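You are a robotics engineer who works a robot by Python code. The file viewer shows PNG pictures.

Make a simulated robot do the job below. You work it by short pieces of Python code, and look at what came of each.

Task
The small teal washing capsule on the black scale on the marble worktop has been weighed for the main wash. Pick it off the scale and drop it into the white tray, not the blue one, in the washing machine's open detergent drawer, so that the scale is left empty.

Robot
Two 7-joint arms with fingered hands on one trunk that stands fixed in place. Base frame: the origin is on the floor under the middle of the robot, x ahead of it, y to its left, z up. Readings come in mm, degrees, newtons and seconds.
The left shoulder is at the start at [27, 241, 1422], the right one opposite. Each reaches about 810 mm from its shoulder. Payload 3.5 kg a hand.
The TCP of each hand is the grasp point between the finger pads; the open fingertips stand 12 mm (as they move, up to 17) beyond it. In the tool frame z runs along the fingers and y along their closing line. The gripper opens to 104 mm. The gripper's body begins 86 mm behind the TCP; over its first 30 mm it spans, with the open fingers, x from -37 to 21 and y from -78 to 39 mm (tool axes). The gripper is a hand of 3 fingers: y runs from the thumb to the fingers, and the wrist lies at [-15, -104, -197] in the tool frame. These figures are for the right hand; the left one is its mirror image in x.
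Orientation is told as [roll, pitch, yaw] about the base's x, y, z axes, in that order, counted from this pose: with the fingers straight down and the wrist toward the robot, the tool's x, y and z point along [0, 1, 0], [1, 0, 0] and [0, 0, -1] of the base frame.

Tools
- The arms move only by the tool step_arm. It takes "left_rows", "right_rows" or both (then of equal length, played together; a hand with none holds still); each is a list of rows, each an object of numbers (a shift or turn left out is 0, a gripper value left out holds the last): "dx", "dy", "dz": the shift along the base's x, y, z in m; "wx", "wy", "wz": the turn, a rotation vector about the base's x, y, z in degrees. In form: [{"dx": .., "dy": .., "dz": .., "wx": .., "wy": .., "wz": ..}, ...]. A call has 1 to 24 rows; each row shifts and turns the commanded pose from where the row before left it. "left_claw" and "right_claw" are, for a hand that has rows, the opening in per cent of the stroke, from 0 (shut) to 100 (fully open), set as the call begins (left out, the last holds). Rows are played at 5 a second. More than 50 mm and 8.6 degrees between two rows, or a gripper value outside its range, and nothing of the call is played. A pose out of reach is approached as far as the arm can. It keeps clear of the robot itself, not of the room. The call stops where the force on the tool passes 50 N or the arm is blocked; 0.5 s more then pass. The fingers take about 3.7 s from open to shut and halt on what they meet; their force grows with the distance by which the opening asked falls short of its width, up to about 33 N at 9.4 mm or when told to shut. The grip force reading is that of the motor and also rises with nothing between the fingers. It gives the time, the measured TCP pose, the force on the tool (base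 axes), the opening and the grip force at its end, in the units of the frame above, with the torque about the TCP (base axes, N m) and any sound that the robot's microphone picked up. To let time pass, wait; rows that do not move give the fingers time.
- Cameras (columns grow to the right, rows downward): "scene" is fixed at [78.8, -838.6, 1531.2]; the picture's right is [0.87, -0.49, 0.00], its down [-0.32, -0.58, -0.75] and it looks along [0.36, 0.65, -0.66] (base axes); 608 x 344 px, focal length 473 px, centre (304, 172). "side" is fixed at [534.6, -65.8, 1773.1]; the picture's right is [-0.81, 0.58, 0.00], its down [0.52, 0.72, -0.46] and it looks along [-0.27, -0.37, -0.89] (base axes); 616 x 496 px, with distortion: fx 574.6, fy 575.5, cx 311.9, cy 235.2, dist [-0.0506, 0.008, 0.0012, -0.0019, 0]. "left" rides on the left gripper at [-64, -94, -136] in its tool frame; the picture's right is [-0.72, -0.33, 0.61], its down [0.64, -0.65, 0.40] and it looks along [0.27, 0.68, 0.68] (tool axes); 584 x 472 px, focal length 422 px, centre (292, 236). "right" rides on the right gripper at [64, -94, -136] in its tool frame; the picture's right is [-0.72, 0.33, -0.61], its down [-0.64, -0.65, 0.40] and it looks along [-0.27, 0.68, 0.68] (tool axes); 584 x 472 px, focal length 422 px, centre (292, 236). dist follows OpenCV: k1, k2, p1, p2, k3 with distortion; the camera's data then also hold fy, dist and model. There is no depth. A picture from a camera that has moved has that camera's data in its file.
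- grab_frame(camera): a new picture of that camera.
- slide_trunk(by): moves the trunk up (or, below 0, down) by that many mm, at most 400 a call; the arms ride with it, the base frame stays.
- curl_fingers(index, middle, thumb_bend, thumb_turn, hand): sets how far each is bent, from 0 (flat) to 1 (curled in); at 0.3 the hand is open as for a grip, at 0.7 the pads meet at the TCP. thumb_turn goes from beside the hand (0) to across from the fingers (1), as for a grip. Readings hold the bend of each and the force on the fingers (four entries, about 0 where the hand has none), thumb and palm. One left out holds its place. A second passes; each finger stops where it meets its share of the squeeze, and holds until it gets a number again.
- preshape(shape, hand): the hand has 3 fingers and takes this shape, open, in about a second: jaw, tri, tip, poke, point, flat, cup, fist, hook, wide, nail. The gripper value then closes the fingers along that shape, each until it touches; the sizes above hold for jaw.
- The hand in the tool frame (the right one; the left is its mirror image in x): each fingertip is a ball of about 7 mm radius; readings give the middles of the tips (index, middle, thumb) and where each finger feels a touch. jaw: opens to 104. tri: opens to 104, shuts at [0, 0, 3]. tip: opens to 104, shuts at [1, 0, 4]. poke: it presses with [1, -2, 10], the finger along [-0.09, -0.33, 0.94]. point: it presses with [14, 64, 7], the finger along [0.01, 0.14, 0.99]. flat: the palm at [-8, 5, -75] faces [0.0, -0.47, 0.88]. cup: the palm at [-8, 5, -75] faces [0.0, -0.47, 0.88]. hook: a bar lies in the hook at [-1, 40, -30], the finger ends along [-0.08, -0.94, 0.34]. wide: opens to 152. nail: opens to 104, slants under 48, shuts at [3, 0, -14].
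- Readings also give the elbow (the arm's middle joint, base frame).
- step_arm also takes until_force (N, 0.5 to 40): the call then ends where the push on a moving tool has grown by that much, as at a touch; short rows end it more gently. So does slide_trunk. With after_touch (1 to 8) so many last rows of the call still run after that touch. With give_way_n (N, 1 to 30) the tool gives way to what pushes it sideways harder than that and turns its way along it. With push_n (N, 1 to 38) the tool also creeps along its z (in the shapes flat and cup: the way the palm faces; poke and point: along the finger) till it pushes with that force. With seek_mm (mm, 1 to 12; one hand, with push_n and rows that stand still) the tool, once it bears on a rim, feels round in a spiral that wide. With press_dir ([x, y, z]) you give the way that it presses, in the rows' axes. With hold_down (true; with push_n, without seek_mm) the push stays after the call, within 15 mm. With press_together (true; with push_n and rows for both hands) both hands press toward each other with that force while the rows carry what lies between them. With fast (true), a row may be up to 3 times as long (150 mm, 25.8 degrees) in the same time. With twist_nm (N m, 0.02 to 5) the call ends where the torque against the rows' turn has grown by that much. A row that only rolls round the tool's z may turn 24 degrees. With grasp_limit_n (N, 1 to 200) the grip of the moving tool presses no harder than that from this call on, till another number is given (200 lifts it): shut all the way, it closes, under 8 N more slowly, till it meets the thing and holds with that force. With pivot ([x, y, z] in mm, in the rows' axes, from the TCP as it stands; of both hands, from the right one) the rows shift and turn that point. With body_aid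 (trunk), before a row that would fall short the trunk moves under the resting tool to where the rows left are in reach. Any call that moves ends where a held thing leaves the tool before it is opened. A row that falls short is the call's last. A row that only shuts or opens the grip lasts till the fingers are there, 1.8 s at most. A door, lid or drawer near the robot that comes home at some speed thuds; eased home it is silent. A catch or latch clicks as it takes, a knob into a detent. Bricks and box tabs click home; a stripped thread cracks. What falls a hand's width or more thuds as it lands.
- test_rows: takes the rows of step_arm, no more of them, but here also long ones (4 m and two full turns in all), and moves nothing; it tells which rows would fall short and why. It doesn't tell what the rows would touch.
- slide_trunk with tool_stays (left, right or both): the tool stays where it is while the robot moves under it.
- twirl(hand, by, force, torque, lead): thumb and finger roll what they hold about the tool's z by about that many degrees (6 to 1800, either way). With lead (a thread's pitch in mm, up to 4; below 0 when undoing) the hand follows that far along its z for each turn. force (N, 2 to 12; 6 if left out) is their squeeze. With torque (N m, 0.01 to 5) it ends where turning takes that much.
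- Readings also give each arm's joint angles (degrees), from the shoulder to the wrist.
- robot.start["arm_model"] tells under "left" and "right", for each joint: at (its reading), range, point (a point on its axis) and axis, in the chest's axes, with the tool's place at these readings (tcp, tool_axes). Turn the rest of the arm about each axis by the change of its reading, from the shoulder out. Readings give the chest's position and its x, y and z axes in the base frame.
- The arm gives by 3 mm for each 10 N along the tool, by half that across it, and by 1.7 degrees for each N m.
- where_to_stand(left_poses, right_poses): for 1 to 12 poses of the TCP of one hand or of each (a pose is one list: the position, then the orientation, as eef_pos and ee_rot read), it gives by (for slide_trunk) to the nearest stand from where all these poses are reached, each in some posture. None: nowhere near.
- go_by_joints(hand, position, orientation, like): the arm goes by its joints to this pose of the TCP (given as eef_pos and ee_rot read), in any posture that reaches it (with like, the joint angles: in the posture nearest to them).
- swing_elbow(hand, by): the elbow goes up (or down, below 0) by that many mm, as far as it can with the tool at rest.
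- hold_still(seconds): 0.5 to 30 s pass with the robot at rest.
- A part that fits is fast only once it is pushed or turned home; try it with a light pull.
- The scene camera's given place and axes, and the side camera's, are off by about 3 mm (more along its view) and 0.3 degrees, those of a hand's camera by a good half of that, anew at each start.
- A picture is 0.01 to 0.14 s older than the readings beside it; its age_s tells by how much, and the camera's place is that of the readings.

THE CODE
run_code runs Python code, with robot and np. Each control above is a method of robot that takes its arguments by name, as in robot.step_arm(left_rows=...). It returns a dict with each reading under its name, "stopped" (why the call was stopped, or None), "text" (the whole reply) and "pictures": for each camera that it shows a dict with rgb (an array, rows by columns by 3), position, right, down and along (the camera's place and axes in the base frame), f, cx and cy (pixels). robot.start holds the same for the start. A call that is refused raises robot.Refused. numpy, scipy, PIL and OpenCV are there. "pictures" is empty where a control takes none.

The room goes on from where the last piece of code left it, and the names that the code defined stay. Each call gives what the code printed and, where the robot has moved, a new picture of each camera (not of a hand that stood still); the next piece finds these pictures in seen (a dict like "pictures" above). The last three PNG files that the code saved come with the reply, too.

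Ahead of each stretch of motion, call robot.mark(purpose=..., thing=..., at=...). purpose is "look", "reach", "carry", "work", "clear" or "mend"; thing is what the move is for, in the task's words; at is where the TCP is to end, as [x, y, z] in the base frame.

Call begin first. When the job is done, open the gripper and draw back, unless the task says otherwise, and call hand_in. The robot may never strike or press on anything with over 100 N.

Request:
begin()

```text
The code runs in /workdir/runs/start0.
t: 0.0
left_eef_pos: [406.3, -47.9, 1180.7]
left_ee_rot: [0.0, 0.0, 0.0]
left_ft_force: [-0.3, 0.1, -0.6]
left_ft_torque: [0.01, 0.02, 0.0]
left_gripper_width: 103.4
left_finger_force: 0.1
left_shape: jaw
left_bend: [0.3, 0.3, 0.3, 0.97]
left_finger forces: [0.0, 0.0, 0.1, 0.1, 0.0, 0.1]
left_fingertips: [[-6.2, 57.9, 2.2], [10.4, 58.7, 3.5], [0.2, -58.4, 2.1]]
left_joint angles: [38.1, -10.5, -50.2, 107.1, -7.4, -115.1, 47.5]
left_elbow: [216.6, 165.4, 1199.2]
right_eef_pos: [312.2, -442.2, 1179.4]
right_ee_rot: [0.0, 0.0, 0.0]
right_ft_force: [-0.9, 0.0, 0.0]
right_ft_torque: [-0.02, -0.02, 0.05]
right_gripper_width: 103.7
right_finger_force: 0.1
right_shape: jaw
right_bend: [0.3, 0.3, 0.3, 0.97]
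right_finger forces: [0.0, 0.1, 0.0, 0.0, 0.0, 0.1]
right_fingertips: [[5.9, 59.1, 3.0], [-10.6, 59.1, 4.0], [0.8, -59.4, 2.0]]
right_joint angles: [5.7, 128.1, -45.5, 132.7, 23.5, -12.1, 92.7]
right_elbow: [31.2, -491.3, 1591.7]
trunk travel left (down, up): [-516.0, 238.0]
chest position: [6.2, 0.6, 1420.8]
chest axes: [[0.9998, 0.0, -0.0187], [0.0, 1.0, 0.0], [0.0187, 0.0, 0.9998]]
at 0 s; pictures: scene, right, left, side
```

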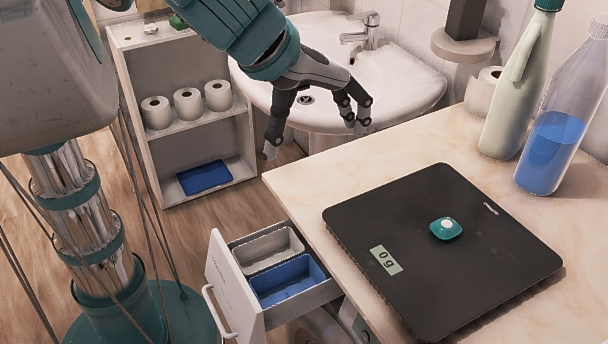

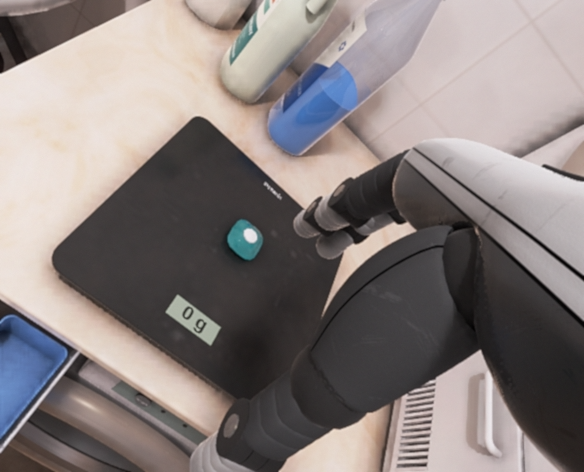

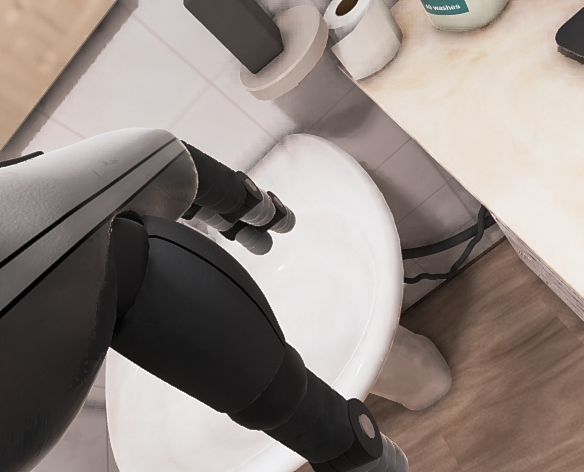

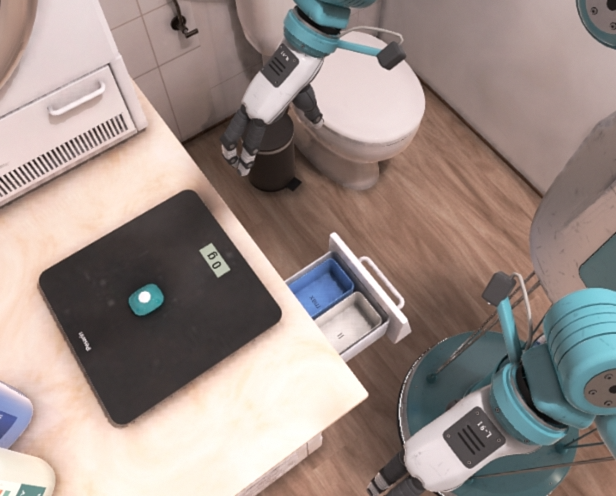

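```python
from PIL import Image
import cv2
P=robot.start["pictures"]
for k,v in P.items():
    print(k,{a:(b if a!='rgb' else b.shape) for a,b in v.items()})
def crop(p,box,s,name):
    im=Image.fromarray(p['rgb']).crop(box)
    im=im.resize((im.width*s,im.height*s),Image.BICUBIC); im.save(name)
crop(P['scene'],(190,205,350,344),6,'a.png')
crop(P['side'],(270,220,430,380),6,'b.png')
crop(P['side'],(110,265,180,335),12,'c.png')
print(robot.start['arm_model'])
```

```text
scene {'position': array([  78.8, -838.6, 1531.2]), 'right': array([ 0.8738, -0.4863,  0.    ]), 'down': array([-0.3227, -0.5799, -0.7481]), 'along': array([ 0.3638,  0.6536, -0.6636]), 'f': 472.6, 'cx': 304.0, 'cy': 172.0, 'age_s': 0.043, 'rgb': (344, 608, 3)}
right {'position': array([ 216.9, -378.2, 1315.8]), 'right': array([ 0.3265, -0.7197,  0.6127]), 'down': array([-0.6531, -0.6404, -0.4041]), 'along': array([ 0.6833, -0.2682, -0.6791]), 'f': 422.5, 'cx': 292.0, 'cy': 236.0, 'age_s': 0.03, 'rgb': (472, 584, 3)}
left {'position': array([ 313.1, -113.9, 1317.4]), 'right': array([-0.326 , -0.7184, -0.6145]), 'down': array([-0.6529,  0.6412, -0.4034]), 'along': array([ 0.6838,  0.2697, -0.678 ]), 'f': 422.5, 'cx': 292.0, 'cy': 236.0, 'age_s': 0.023, 'rgb': (472, 584, 3)}
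side {'position': array([ 534.6,  -65.8, 1773.1]), 'right': array([-0.8133,  0.5818,  0.    ]), 'down': array([ 0.5177,  0.7236, -0.4566]), 'along': array([-0.2657, -0.3713, -0.8897]), 'f': 574.6, 'cx': 311.9, 'cy': 235.2, 'fy': 575.5, 'dist': array([-0.0506,  0.008 ,  0.0012, -0.0019,  0.    ]), 'model': 'radial', 'age_s': 0.02, 'rgb': (496, 616, 3)}
{'left': {'at': [38.1, -10.54, -50.18, 107.11, -7.42, -115.09, 47.51], 'range': [[-66.0, 170.0], [-23.0, 147.0], [-147.0, 147.0], [2.0, 144.0], [-164.0, 164.0], [-115.0, 115.0], [-172.0, 172.0]], 'point': [[20.0, 173.5, 0.0], [20.0, 240.5, 0.0], [74.9, 224.0, -70.0], [214.9, 163.6, -218.8], [254.7, 92.7, -172.5], [296.4, -33.7, -37.9], [330.3, -33.7, -81.2]], 'axis': [[0.0, -1.0, 0.0], [0.787, 0.0, 0.617], [-0.6066, 0.1829, 0.7737], [-0.6767, -0.6295, -0.3817], [-0.2203, 0.6679, -0.7109], [-0.5804, -0.6755, -0.4548], [-0.6166, -0.0002, 0.7873]], 'slides': [False, False, False, False, False, False, False], 'tcp': [404.5, -48.8, -233.1], 'tool_axes': [[-0.0002, 1.0, 0.0001], [0.9998, 0.0002, 0.0186], [0.0186, 0.0001, -0.9998]]}, 'right': {'at': [5.68, 128.1, -45.51, 132.69, 23.47, -12.12, 92.71], 'range': [[-66.0, 170.0], [-23.0, 147.0], [-147.0, 147.0], [2.0, 144.0], [-164.0, 164.0], [-115.0, 115.0], [-172.0, 172.0]], 'point': [[20.0, -173.5, 0.0], [20.0, -240.5, 0.0], [14.5, -311.7, 55.6], [23.2, -490.5, 171.1], [89.6, -497.0, 105.4], [202.2, -457.2, -41.5], [236.1, -457.2, -84.8]], 'axis': [[0.0, -1.0, 0.0], [-0.9951, 0.0, -0.0989], [-0.061, -0.787, 0.614], [0.6553, 0.4324, 0.6193], [0.5947, 0.2101, -0.776], [0.7866, 0.0473, 0.6157], [0.6164, 0.0003, -0.7875]], 'slides': [False, False, False, False, False, False, False], 'tcp': [310.2, -442.0, -236.8], 'tool_axes': [[-0.0002, 1.0, 0.0002], [0.9998, 0.0002, 0.0183], [0.0183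, 0.0003, -0.9998]]}}
at 0 s; pictures: a.png, b.png, c.png
```

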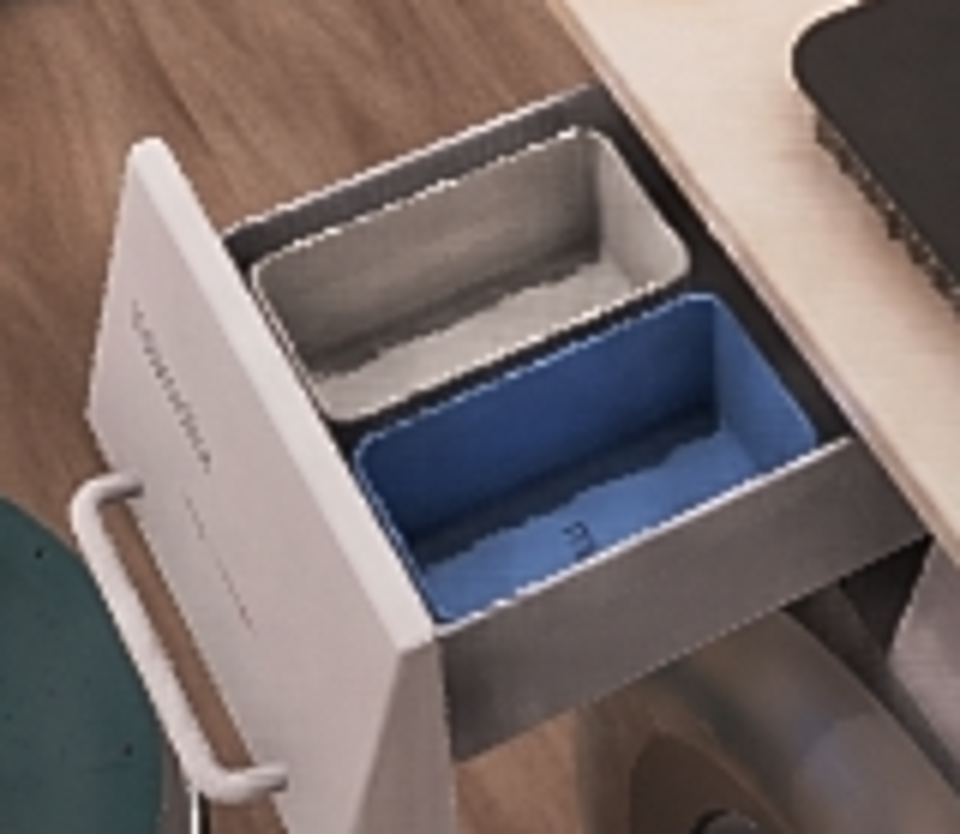

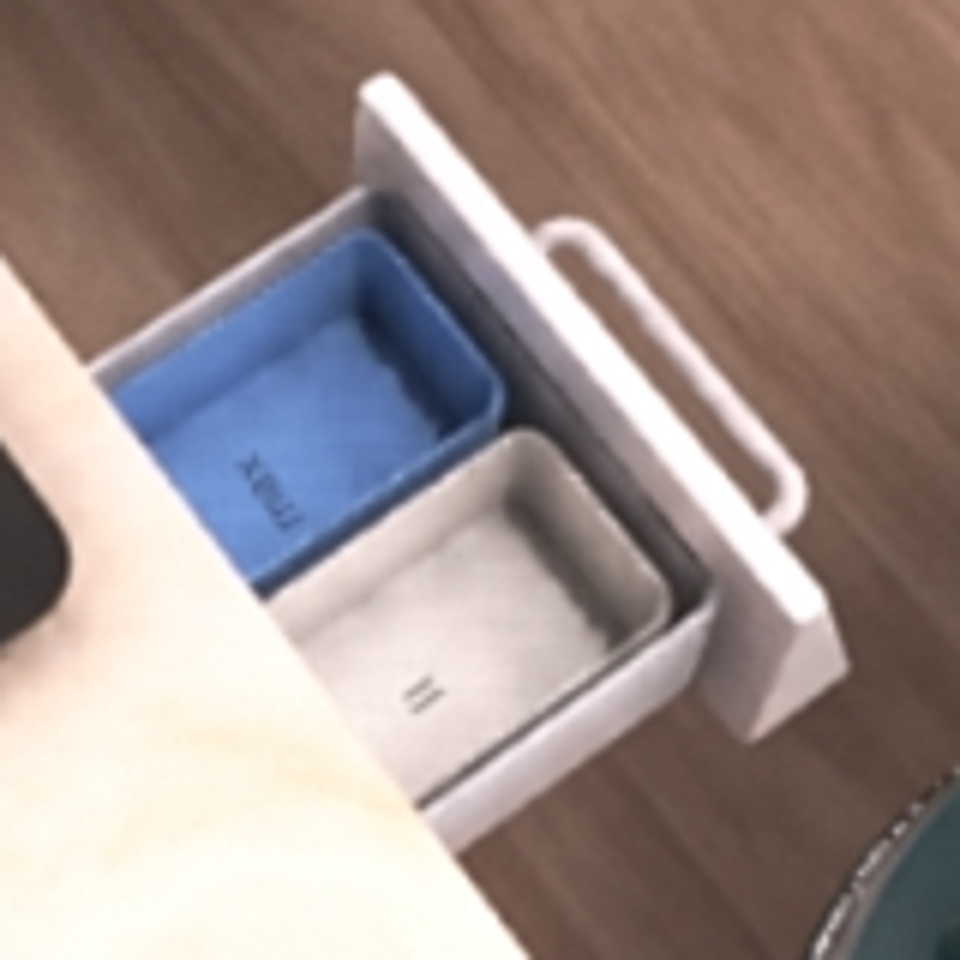

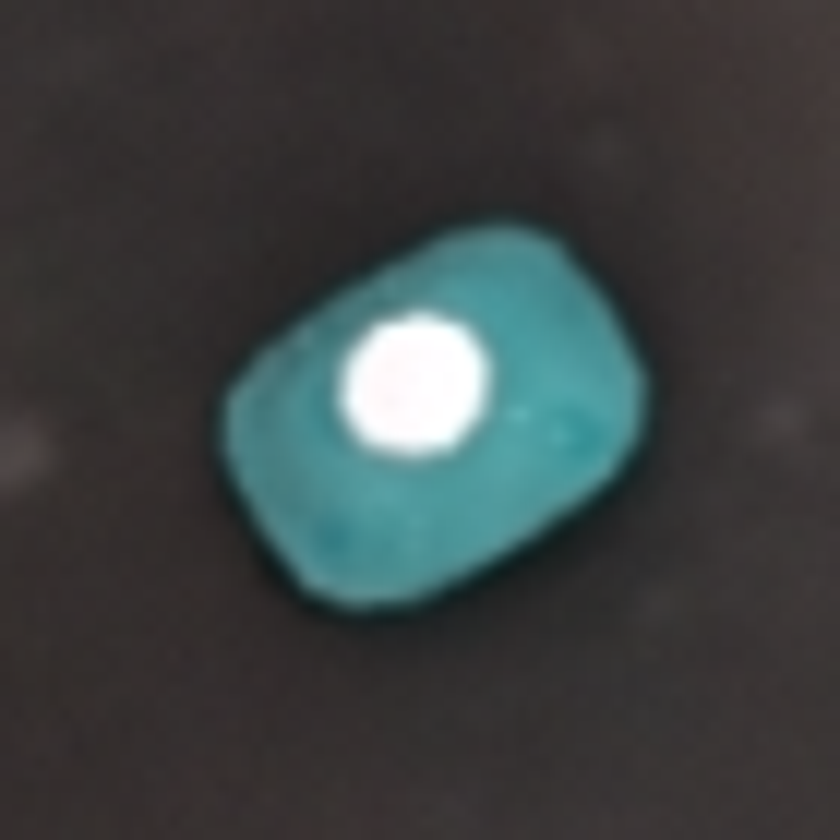

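```python
crop(P['scene'],(410,195,480,265),12,'a.png')
crop(P['right'],(210,205,280,275),12,'b.png')
crop(P['scene'],(300,130,600,344),4,'c.png')
```

```text
at 0 s; pictures: a.png, b.png, c.png
```

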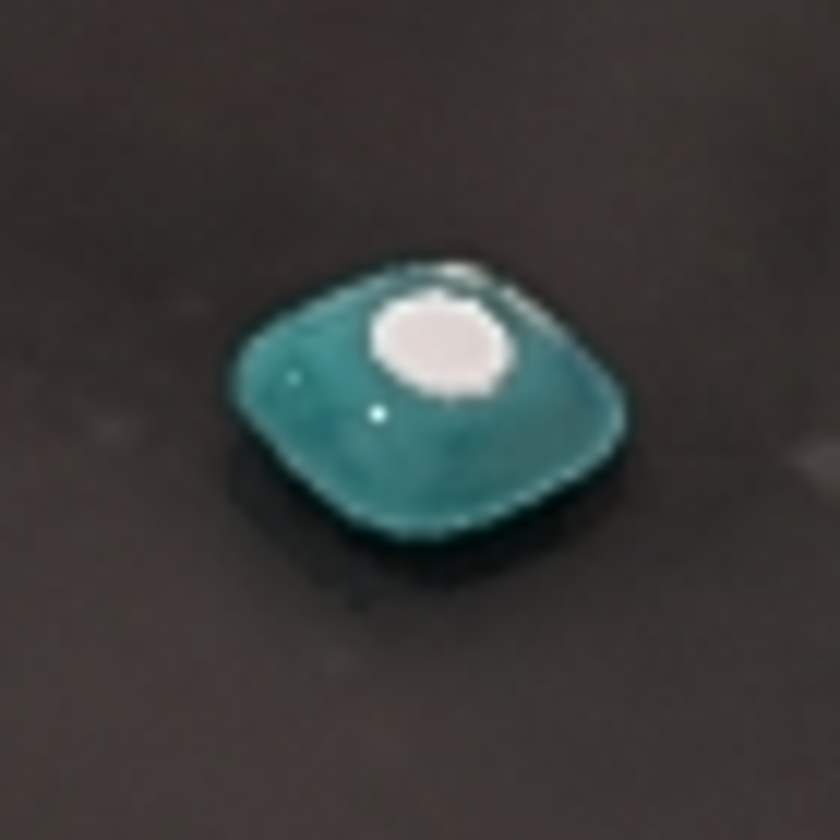

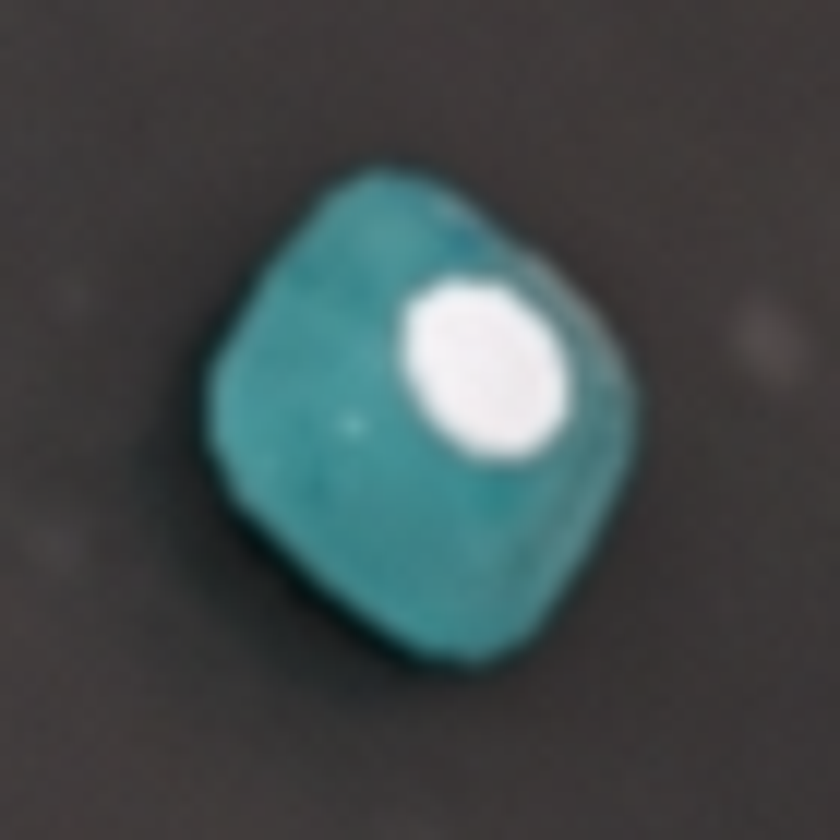

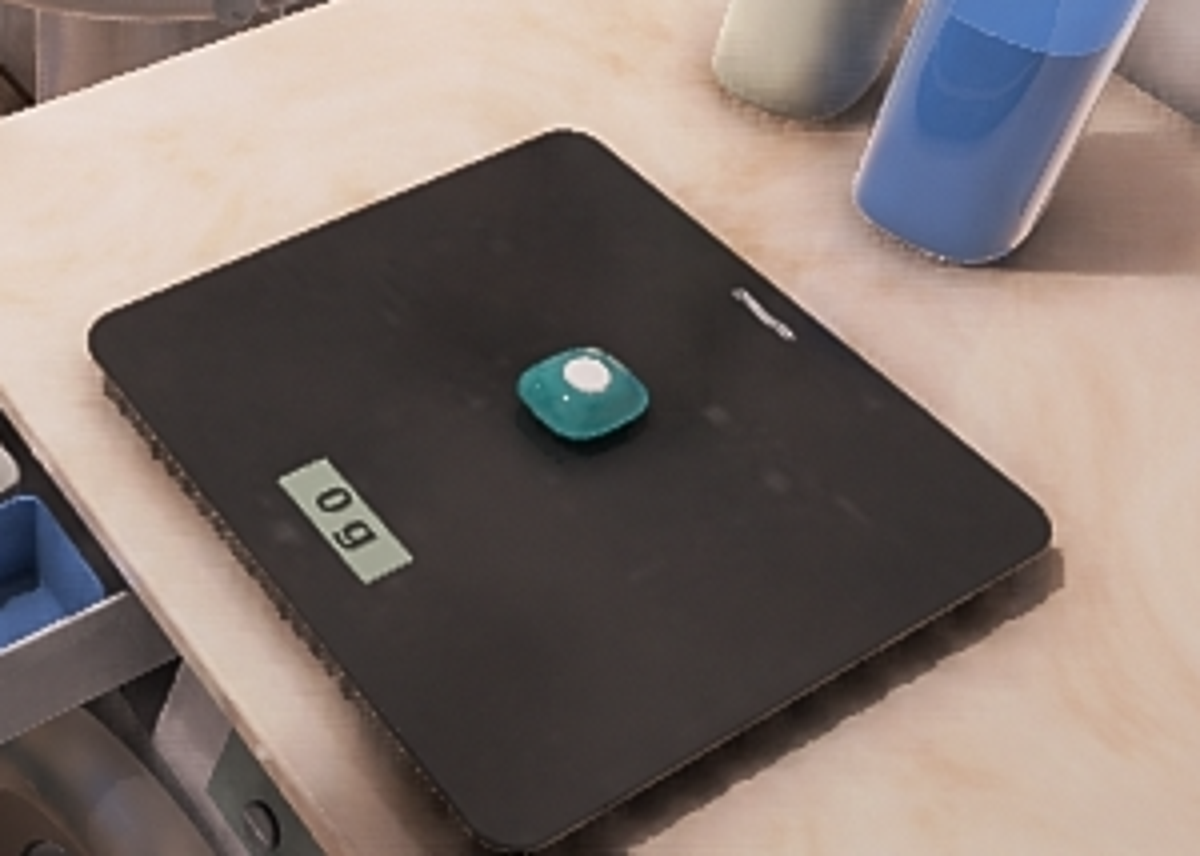

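```python
def ray(p,uv):
    u,v=uv
    if 'dist' in p:
        K=np.array([[p['f'],0,p['cx']],[0,p['fy'],p['cy']],[0,0,1]])
        x,y=cv2.undistortPoints(np.array([[[u,v]]],float),K,np.array(p['dist']))[0,0]
    else: x,y=(u-p['cx'])/p['f'],(v-p['cy'])/p['f']
    d=x*p['right']+y*p['down']+p['along']
    return np.array(p['position'],float),d/np.linalg.norm(d)
def proj(p,X):
    d=np.array(X,float)-p['position']
    c=np.array([d@p['right'],d@p['down'],d@p['along']])
    if 'dist' in p:
        K=np.array([[p['f'],0,p['cx']],[0,p['fy'],p['cy']],[0,0,1]])
        return cv2.projectPoints(c[None],np.zeros(3),np.zeros(3),K,np.array(p['dist']))[0][0,0]
    return np.array([p['cx']+p['f']*c[0]/c[2],p['cy']+p['f']*c[1]/c[2]])
def tri(*obs):
    A=np.zeros((3,3));b=np.zeros(3);R=[ray(p,uv) for p,uv in obs]
    for o,d in R:
        M=np.eye(3)-np.outer(d,d);A+=M;b+=M@o
    X=np.linalg.solve(A,b)
    return X.round(1),[round(float(np.linalg.norm(np.cross(X-o,d))),1) for o,d in R]
def onz(p,uv,z):
    o,d=ray(p,uv);return (o+d*(z-o[2])/d[2]).round(1)
S,D,Rr=P['scene'],P['side'],P['right']
print('dot',tri((S,(410+442/12,195+343/12)),(D,(110+414/12,265+385/12)),(Rr,(210+485/12,205+368/12))))
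def disp(p,box):
    a=p['rgb'][box[1]:box[3],box[0]:box[2]].astype(int)
    m=((a[...,1]>120)&(a[...,1]>=a[...,0]-3)).astype(np.uint8)
    m=cv2.morphologyEx(m,cv2.MORPH_CLOSE,np.ones((5,5),np.uint8))
    cs,_=cv2.findContours(m,cv2.RETR_EXTERNAL,cv2.CHAIN_APPROX_NONE)
    c=cv2.convexHull(max(cs,key=cv2.contourArea));M=cv2.moments(c)
    return (M['m10']/M['m00']+box[0]+.5,M['m01']/M['m00']+box[1]+.5)
a,b,c=disp(S,(360,240,410,280)),disp(D,(195,238,235,282)),disp(Rr,(160,290,225,350))
print(a,b,c,'display',tri((S,a),(D,b),(Rr,c)))
s=lambda x,y:(190+x/6,205+y/6); d=lambda x,y:(270+x/6,220+y/6)
print('white near-left',tri((S,s(253,268)),(D,d(668,615))))
print('white near-right',tri((S,s(335,420)),(D,d(525,428))))
print('blue near-left',tri((S,s(358,448)),(D,d(502,405))))
print('blue near-right',tri((S,s(442,620)),(D,d(365,229))))
print('front top left',tri((S,s(146,143)),(D,d(815,610))))
print('front top right',tri((S,s(415,645)),(D,d(375,82))))
print('worktop corner',tri((S,(262,175)),(D,(368,395))))
crop(P['right'],(0,280,160,472),5,'a.png')
```

```text
dot (array([ 558.4, -481.2,  929.2]), [1.1, 1.4, 0.5])
(386.3876984126984, 260.1309523809524) (214.80470347648262, 260.2000681663258) (193.49578414839797, 319.90640809443505) display (array([ 433.2, -481.6,  908. ]), [0.7, 1.3, 0.6])
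white near-left (array([ 244.7, -257.3,  806.3]), [2.2, 2.2])
white near-right (array([ 243.5, -327.2,  809. ]), [2.6, 2.6])
blue near-left (array([ 245. , -338.1,  807. ]), [1.6, 1.6])
blue near-right (array([ 242.8, -407.3,  809.4]), [3.6, 3.6])
front top left (array([ 223.9, -226.5,  848.3]), [0.9, 0.9])
front top right (array([ 223.6, -432.3,  846.5]), [2.2, 2.2])
worktop corner (array([ 356.7, -164. ,  880. ]), [1.3, 1.3])
at 0 s; pictures: a.png
```

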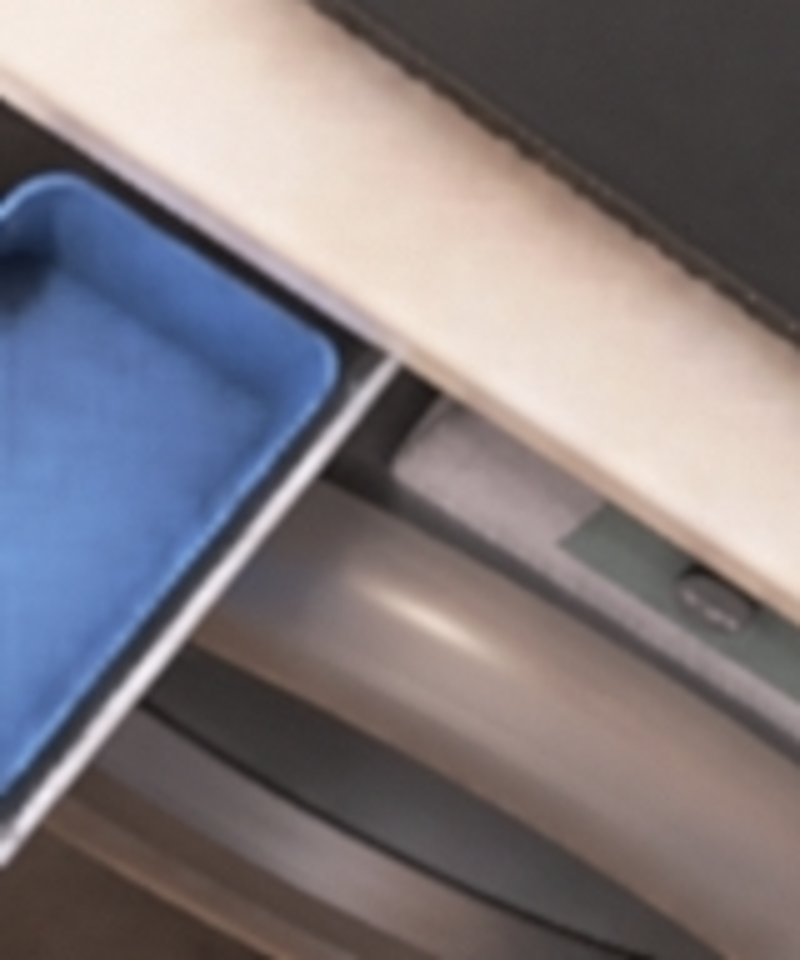

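```python
def outline(p,box,s=6):
    im=np.array(Image.fromarray(p['rgb']).crop(box).resize(((box[2]-box[0])*s,(box[3]-box[1])*s),Image.BICUBIC)).astype(int)
    m=(((im[...,1]-im[...,0]>15)&(im[...,1]>75))|(im[...,1]>130)).astype(np.uint8)
    cs,_=cv2.findContours(m,cv2.RETR_EXTERNAL,cv2.CHAIN_APPROX_NONE)
    c=cv2.convexHull(max(cs,key=cv2.contourArea))[:,0]
    return (c+.5)/s+box[:2]
for n,p,box in (('scene',S,(410,195,480,265)),('side',D,(110,265,180,335)),('right',Rr,(210,205,280,275))):
    o=outline(p,box)
    W=np.array([onz(p,uv,918.5)[:2] for uv in o],np.float32)
    print(n,cv2.minAreaRect(W))
for n,uv in dict(farleft=s(590,128),farright=s(690,272),nearleft=s(253,268),nearright=s(335,420),bfl=s(705,293),bfr=s(817,440)).items():
    print(n,onz(S,uv,808))
print('blue far corners',tri((S,s(705,293)),(Rr,(55/5,280+173/5))),tri((S,s(817,440)),(Rr,(335/5,280+365/5))))
print('worktop edge',onz(D,d(0,255),880),onz(D,d(530,958),880))
print('II',[onz(D,d(424,695),z) for z in (770,760,750)])
print('floor corner',[onz(S,s(603,258),z) for z in (770,765,760,750)])
```

```text
scene ((557.1830444335938, -480.9866027832031), (52.601898193359375, 44.97709274291992), 1.5912303924560547)
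side ((559.4576416015625, -482.0578308105469), (45.23158645629883, 52.88915252685547), 89.11853790283203)
right ((557.3304443359375, -481.40167236328125), (45.78494644165039, 52.79081726074219), 86.82012939453125)
farleft [ 366.  -256.8  808. ]
farright [ 365.4 -327.6  808. ]
nearleft [ 242.4 -257.3  808. ]
nearright [ 241.5 -325.   808. ]
bfl [ 365.5 -337.5  808. ]
bfr [ 367.6 -403.7  808. ]
blue far corners (array([ 366.1, -338.2,  809.1]), [1.0, 1.0]) (array([ 365.4, -406.3,  812.4]), [0.4, 0.4])
worktop edge [ 356.4 -437.6  880. ] [ 355.6 -191.9  880. ]
II [array([ 311.3, -288.6,  770. ]), array([ 309. , -290.9,  760. ]), array([ 306.8, -293.1,  750. ])]
floor corner [array([ 357.4, -281. ,  770. ]), array([ 359.3, -277.3,  765. ]), array([ 361.1, -273.7,  760. ]), array([ 364.8, -266.3,  750. ])]
at 0 s; pictures: none, as the robot has not moved
```

```python
print(robot.where_to_stand(right_poses=[[558,-481.5,925,0,0,0],[298,-292,780,0,0,0],[298,-292,980,0,0,0]])['text'])
r=robot.test_rows(right_rows=[dict(dx=.246,dy=-.039,dz=-.2),dict(dz=-.054),dict(dz=.05),dict(dx=-.26,dy=.19),dict(dz=-.195)])
print(r['text'])
crop(S,(230,20,400,180),6,'a.png')
crop(D,(200,0,420,200),5,'b.png')
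```

```text
by: None
every row is in reach
right fingertips at the last pose, as now bent (base frame): [[356.0, -285.0, 777.0], [357.0, -302.0, 776.0], [239.0, -291.0, 778.0]]
at 0 s; pictures: scene, side, a.png, b.png
```

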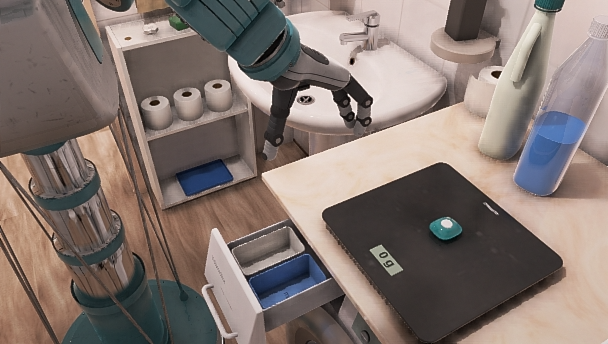

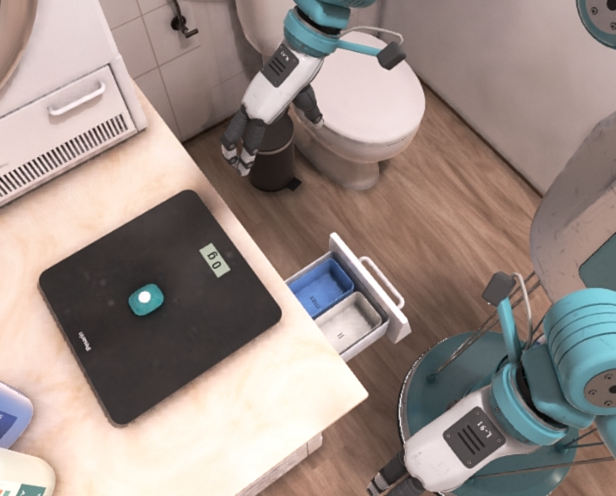

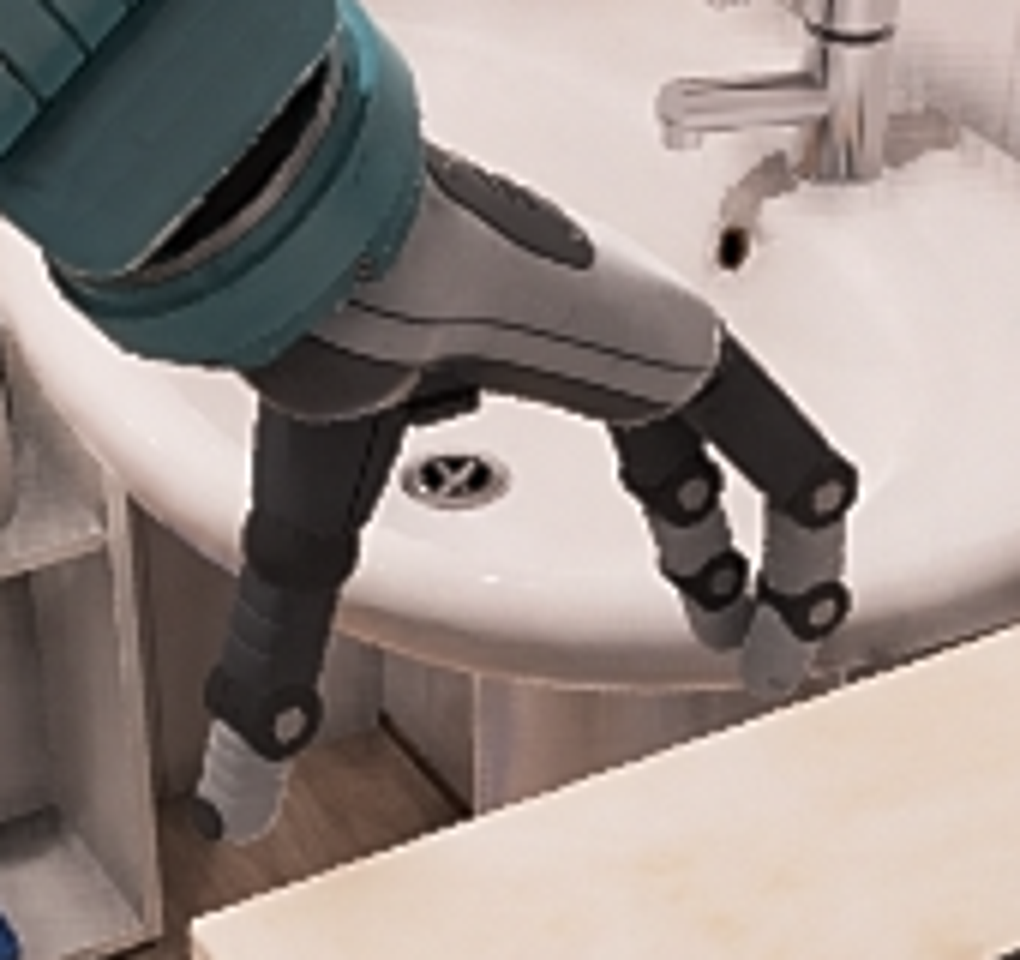

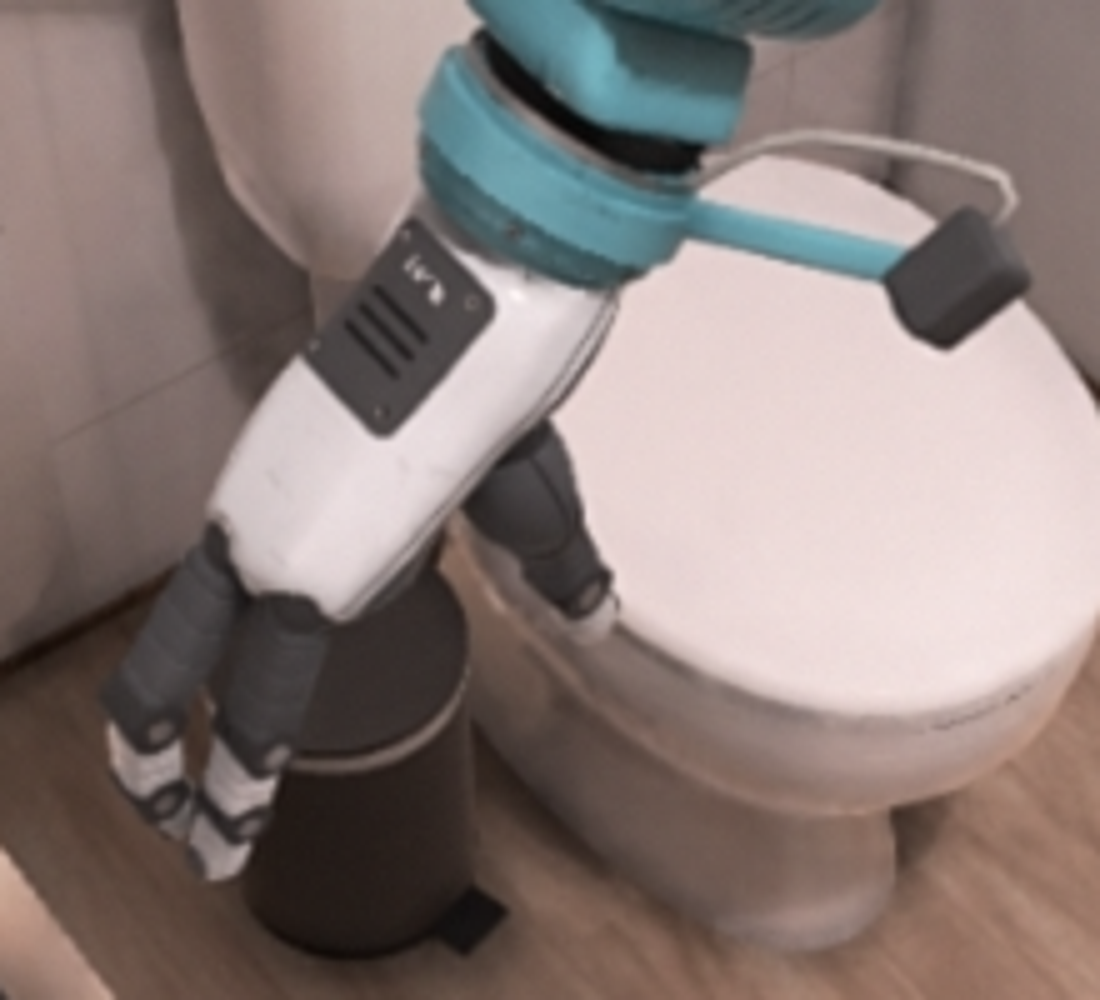

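```python
for p in [[558,-481.5,925,0,0,0],[298,-292,780,0,0,0],[298,-292,980,0,0,0]]:
    print(p,robot.where_to_stand(right_poses=[p]))
def path_rows(pts,n,rot=(0,0,0)):
    # Bezier through control points, eased in time
    from math import comb
    pts=np.array(pts,float);k=len(pts)-1
    u=np.linspace(0,1,400)
    C=sum(comb(k,i)*((1-u)**(k-i)*u**i)[:,None]*pts[i] for i in range(k+1))
    L=np.r_[0,np.cumsum(np.linalg.norm(np.diff(C,axis=0),axis=1))]
    t=np.linspace(0,1,n+1);e=.25*t+.75*(3*t**2-2*t**3)
    Q=np.stack([np.interp(e*L[-1],L,C[:,j]) for j in range(3)],1)
    return [dict(dx=float(a[0]/1e3),dy=float(a[1]/1e3),dz=float(a[2]/1e3),wx=float(rot[0]*b),wy=float(rot[1]*b),wz=float(rot[2]*b)) for a,b in zip(np.diff(Q,axis=0),np.diff(e))]
p0=np.array(robot.start['right_eef_pos'])
rows=path_rows([p0,[545,-478,1080],[558,-480,965]],13)
print(robot.test_rows(right_rows=rows+[dict(dz=-.04)])['text'])
```

```text
[558, -481.5, 925, 0, 0, 0] {'stopped': None, 'text': 'by: -300.0', 'by': -300.0, 'pictures': {}}
[298, -292, 780, 0, 0, 0] {'stopped': None, 'text': 'by: -100.0', 'by': -100.0, 'pictures': {}}
[298, -292, 980, 0, 0, 0] {'stopped': None, 'text': 'by: 0.0', 'by': 0.0, 'pictures': {}}
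every row is in reach
right fingertips at the last pose, as now bent (base frame): [[616.0, -474.0, 922.0], [617.0, -491.0, 921.0], [499.0, -480.0, 923.0]]
at 0 s; pictures: scene, side
```

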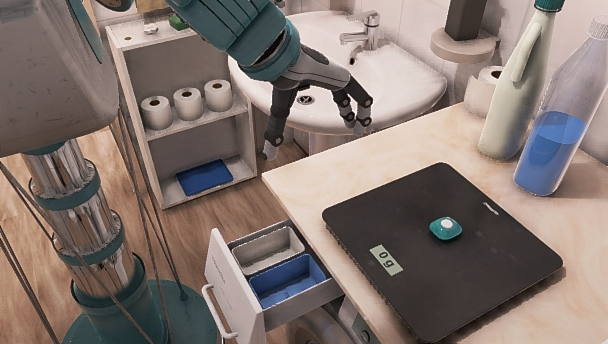

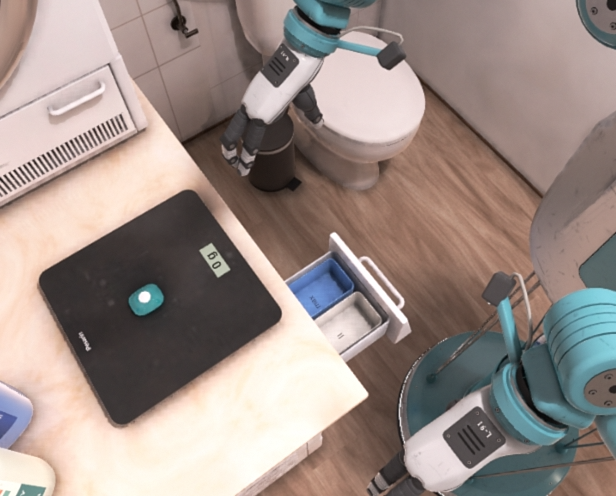

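```python
print(robot.test_rows(right_rows=rows+[dict(dz=-.04)]+[dict(dz=-.01)]*8)['text'])
for p in [[558,-481.5,1025,0,0,0],[298,-292,1060,0,0,0],[298,-292,1160,0,0,0],[298,-292,1260,0,0,0]]:
    print(p,robot.where_to_stand(right_poses=[p])['by'])
```

```text
right hand would fall short: row 16, 17, 18, 19, 20, 21, 22 (row 16: the arm is stretched; short by 10.0 mm and 0.0 degrees; the last pose is in reach with the trunk moved by -150.0 mm; with body_aid the robot looks for a place from which the rows are in reach)
right fingertips at the last pose, as now bent (base frame): [[616.0, -474.0, 842.0], [617.0, -491.0, 841.0], [499.0, -480.0, 843.0]]
[558, -481.5, 1025, 0, 0, 0] -200.0
[298, -292, 1060, 0, 0, 0] 0.0
[298, -292, 1160, 0, 0, 0] 100.0
[298, -292, 1260, 0, 0, 0] -200.0
at 0 s; pictures: scene, side
```

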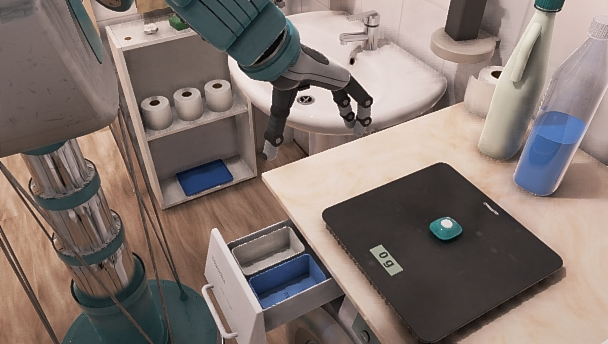

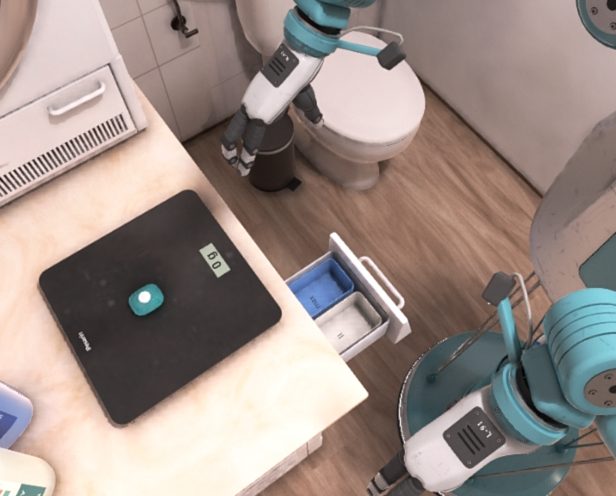

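```python
robot.mark(purpose="reach",thing="teal washing capsule",at=[558,-481,926])
r=robot.slide_trunk(by=-80)
print(r['stopped'],r['right_eef_pos'],r['left_eef_pos'])
rows=path_rows([r['right_eef_pos'],[535,-477,1050],[558,-480.5,958]],11)
t=robot.test_rows(right_rows=rows+[dict(dz=-.04)])['text'];print(t)
if t.startswith('every row'):
    r=robot.step_arm(right_rows=rows,right_claw=68)
    print(r['text'])
```

```text
None [312.7, -441.8, 1101.1] [407.8, -48.8, 1099.4]
every row is in reach
right fingertips at the last pose, as now bent (base frame): [[616.0, -475.0, 913.0], [617.0, -492.0, 912.0], [499.0, -481.0, 914.0]]
t: 4.7
left_eef_pos: [407.6, -49.2, 1097.8]
left_ee_rot: [0.2, 0.5, 0.0]
left_ft_force: [0.1, 0.1, -0.3]
left_ft_torque: [-0.01, -0.01, 0.01]
left_gripper_width: 103.4
left_finger_force: 0.1
left_shape: jaw
left_bend: [0.3, 0.3, 0.3, 0.97]
left_finger forces: [0.0, 0.1, 0.1, 0.0, 0.0, 0.0]
left_fingertips: [[-6.2, 57.9, 2.2], [10.4, 58.7, 3.5], [0.2, -58.4, 2.1]]
left_joint angles: [35.3, -13.4, -48.1, 108.1, -13.1, -115.2, 42.8]
left_elbow: [207.7, 148.6, 1110.7]
right_eef_pos: [557.0, -481.2, 955.6]
right_ee_rot: [0.1, 0.1, 0.0]
right_ft_force: [0.0, -0.4, 0.1]
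right_ft_torque: [0.01, -0.02, 0.0]
right_gripper_width: 69.8
right_finger_force: 0.0
right_shape: jaw
right_bend: [0.43, 0.43, 0.44, 0.99]
right_finger forces: [0.0, 0.1, 0.0, 0.1, 0.0, 0.1]
right_fingertips: [[6.2, 42.4, 4.0], [-11.3, 41.6, 3.4], [0.6, -42.9, 3.6]]
right_joint angles: [38.4, 49.0, -30.2, 62.9, 57.9, -49.4, -3.8]
right_elbow: [178.2, -457.6, 1187.7]
right joints allow a turn about the tool's z of: [100.0, -30.0]
trunk travel left (down, up): [-436.0, 318.0]
chest position: [16.7, 0.5, 1343.8]
chest axes: [[0.999, 0.0, -0.0444], [0.0, 1.0, 0.0], [0.0444, 0.0, 0.999]]
at 5 s; pictures: scene, right, left, side
```

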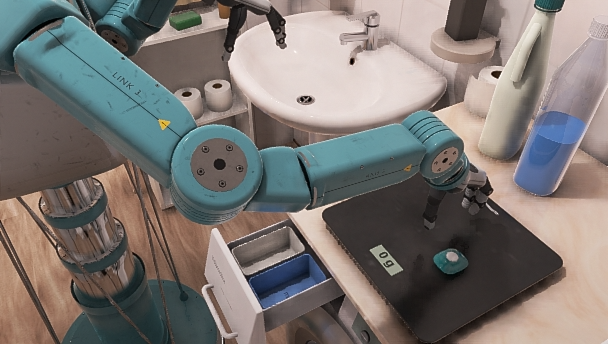

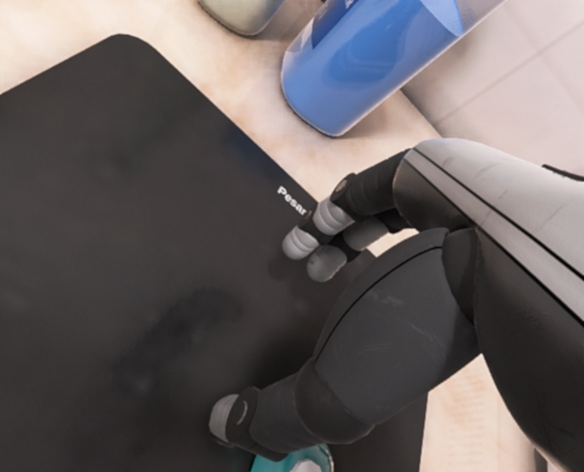

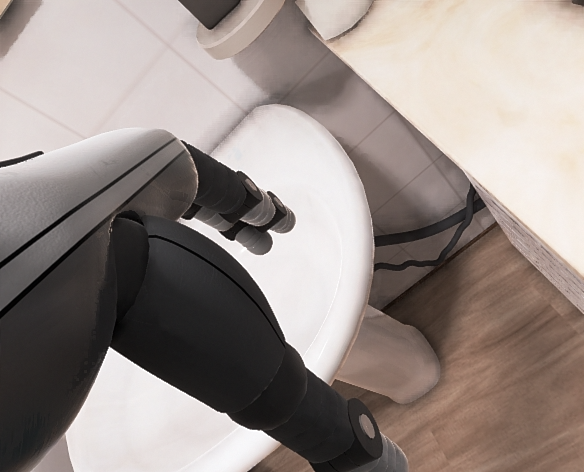

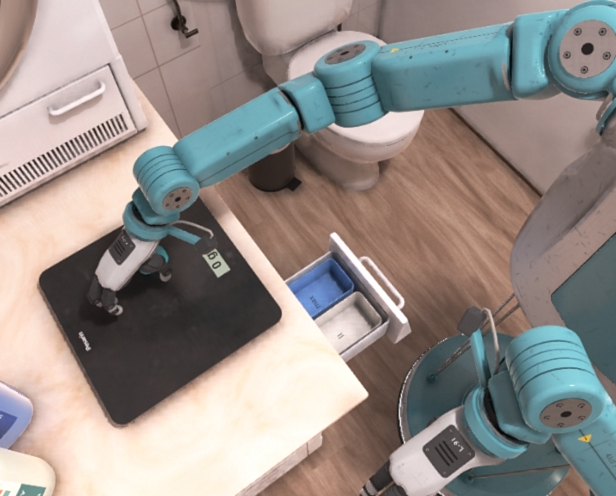

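```python
Q={}
for c in ('scene','side','right'):
    g=robot.grab_frame(camera=c);Q[c]=g['pictures'][c]
crop(Q['scene'],(415,227,485,297),12,'a.png')
crop(Q['side'],(120,228,190,298),12,'b.png')
crop(Q['right'],(200,380,360,472),6,'c.png')
for p in (seen['scene'],Q['scene']):
    o=outline(p,(425,240,480,285))
    W=np.array([onz(p,uv,918.5)[:2] for uv in o],np.float32)
    print(cv2.minAreaRect(W))
```

```text
((513.1275024414062, -536.2100219726562), (44.89569854736328, 39.49842071533203), 4.653412342071533)
((506.7438659667969, -573.0335693359375), (39.88343048095703, 20.358104705810547), 18.199113845825195)
at 5 s; pictures: a.png, b.png, c.png
```

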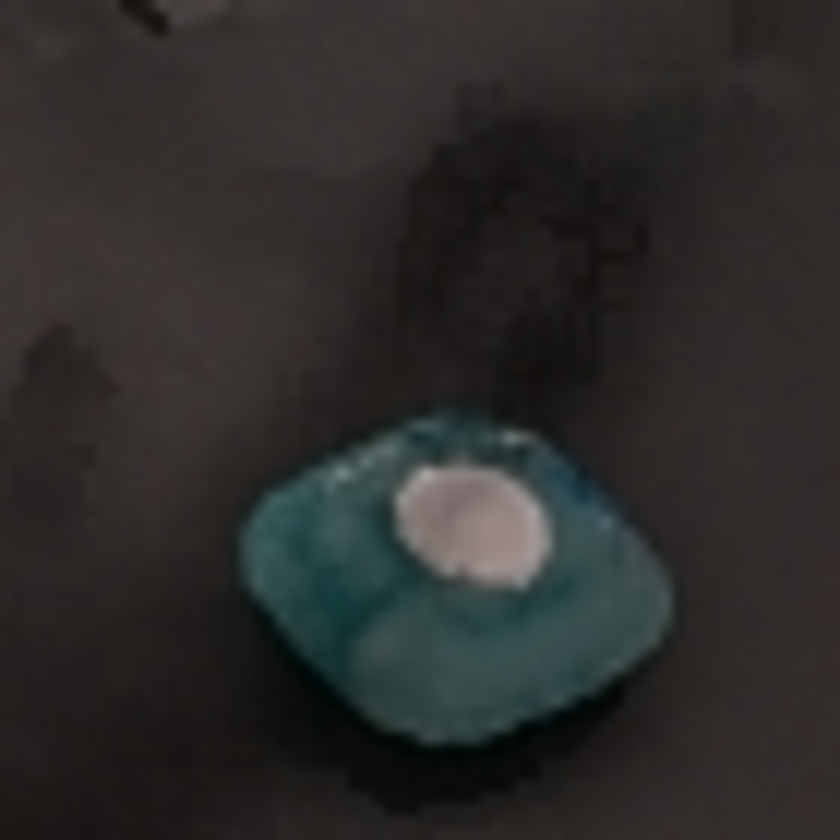

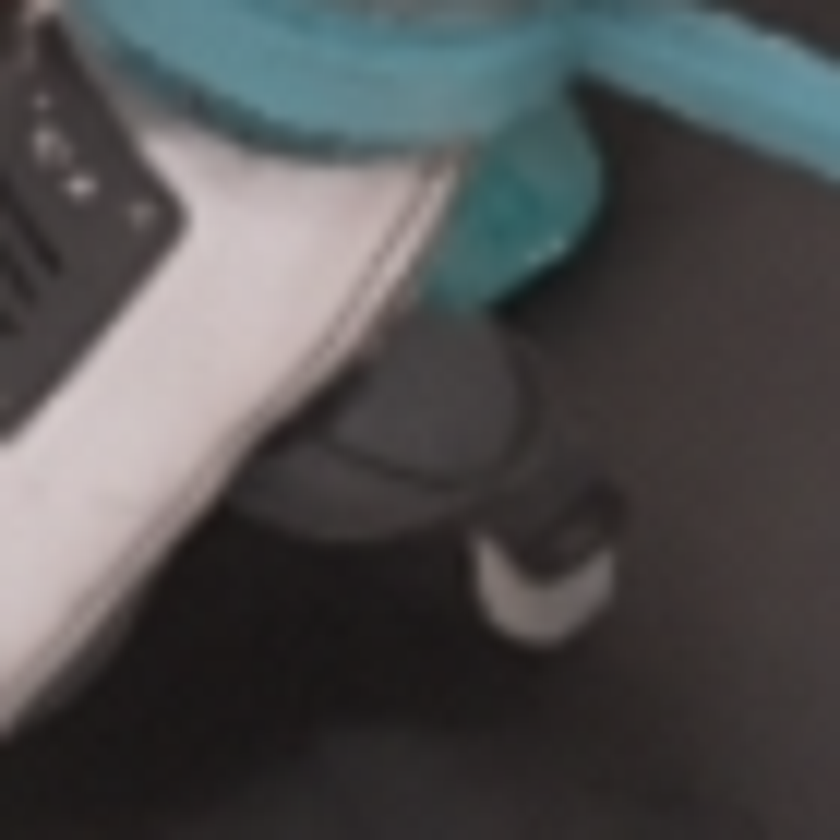

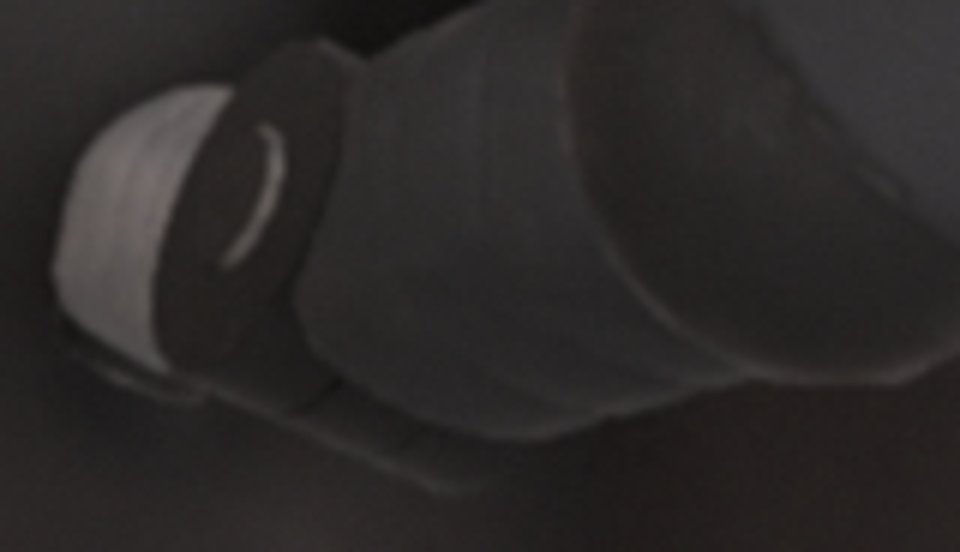

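```python
def outline2(p,box,s=6):
    im=np.array(Image.fromarray(p['rgb']).crop(box).resize(((box[2]-box[0])*s,(box[3]-box[1])*s),Image.BICUBIC)).astype(int)
    m=(((im[...,1]-im[...,0]>8)&(im[...,1]>48))).astype(np.uint8)
    cs,_=cv2.findContours(m,cv2.RETR_EXTERNAL,cv2.CHAIN_APPROX_NONE)
    c=cv2.convexHull(max(cs,key=cv2.contourArea))[:,0]
    return (c+.5)/s+box[:2]
def caps(p,box=(410,240,500,320)):
    W=np.array([onz(p,uv,918.5)[:2] for uv in outline2(p,box)],np.float32)
    return cv2.minAreaRect(W)
print('start',caps(S,(410,195,480,265)))
print(caps(Q['scene']))
import time
for i in range(3):
    g=robot.grab_frame(camera='scene');print(g.get('t'),g['text'][:60],caps(g['pictures']['scene']));time.sleep(.3)
Q['scene']=g['pictures']['scene']
crop(Q['scene'],(380,160,540,320),6,'a.png')
```

```text
start ((557.389404296875, -480.71405029296875), (54.43879318237305, 46.53938674926758), 1.1344867944717407)
((500.8238830566406, -561.1810913085938), (44.617958068847656, 51.39225387573242), 87.95447540283203)
None taken ((501.0, -561.199951171875), (51.4000244140625, 44.79998779296875), 0.0)
None taken ((500.9580993652344, -561.1396484375), (44.610713958740234, 51.49208068847656), 88.99516296386719)
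None taken ((500.8542785644531, -561.1360473632812), (44.59712219238281, 51.30773162841797), 88.85452270507812)
at 5 s; pictures: a.png
```

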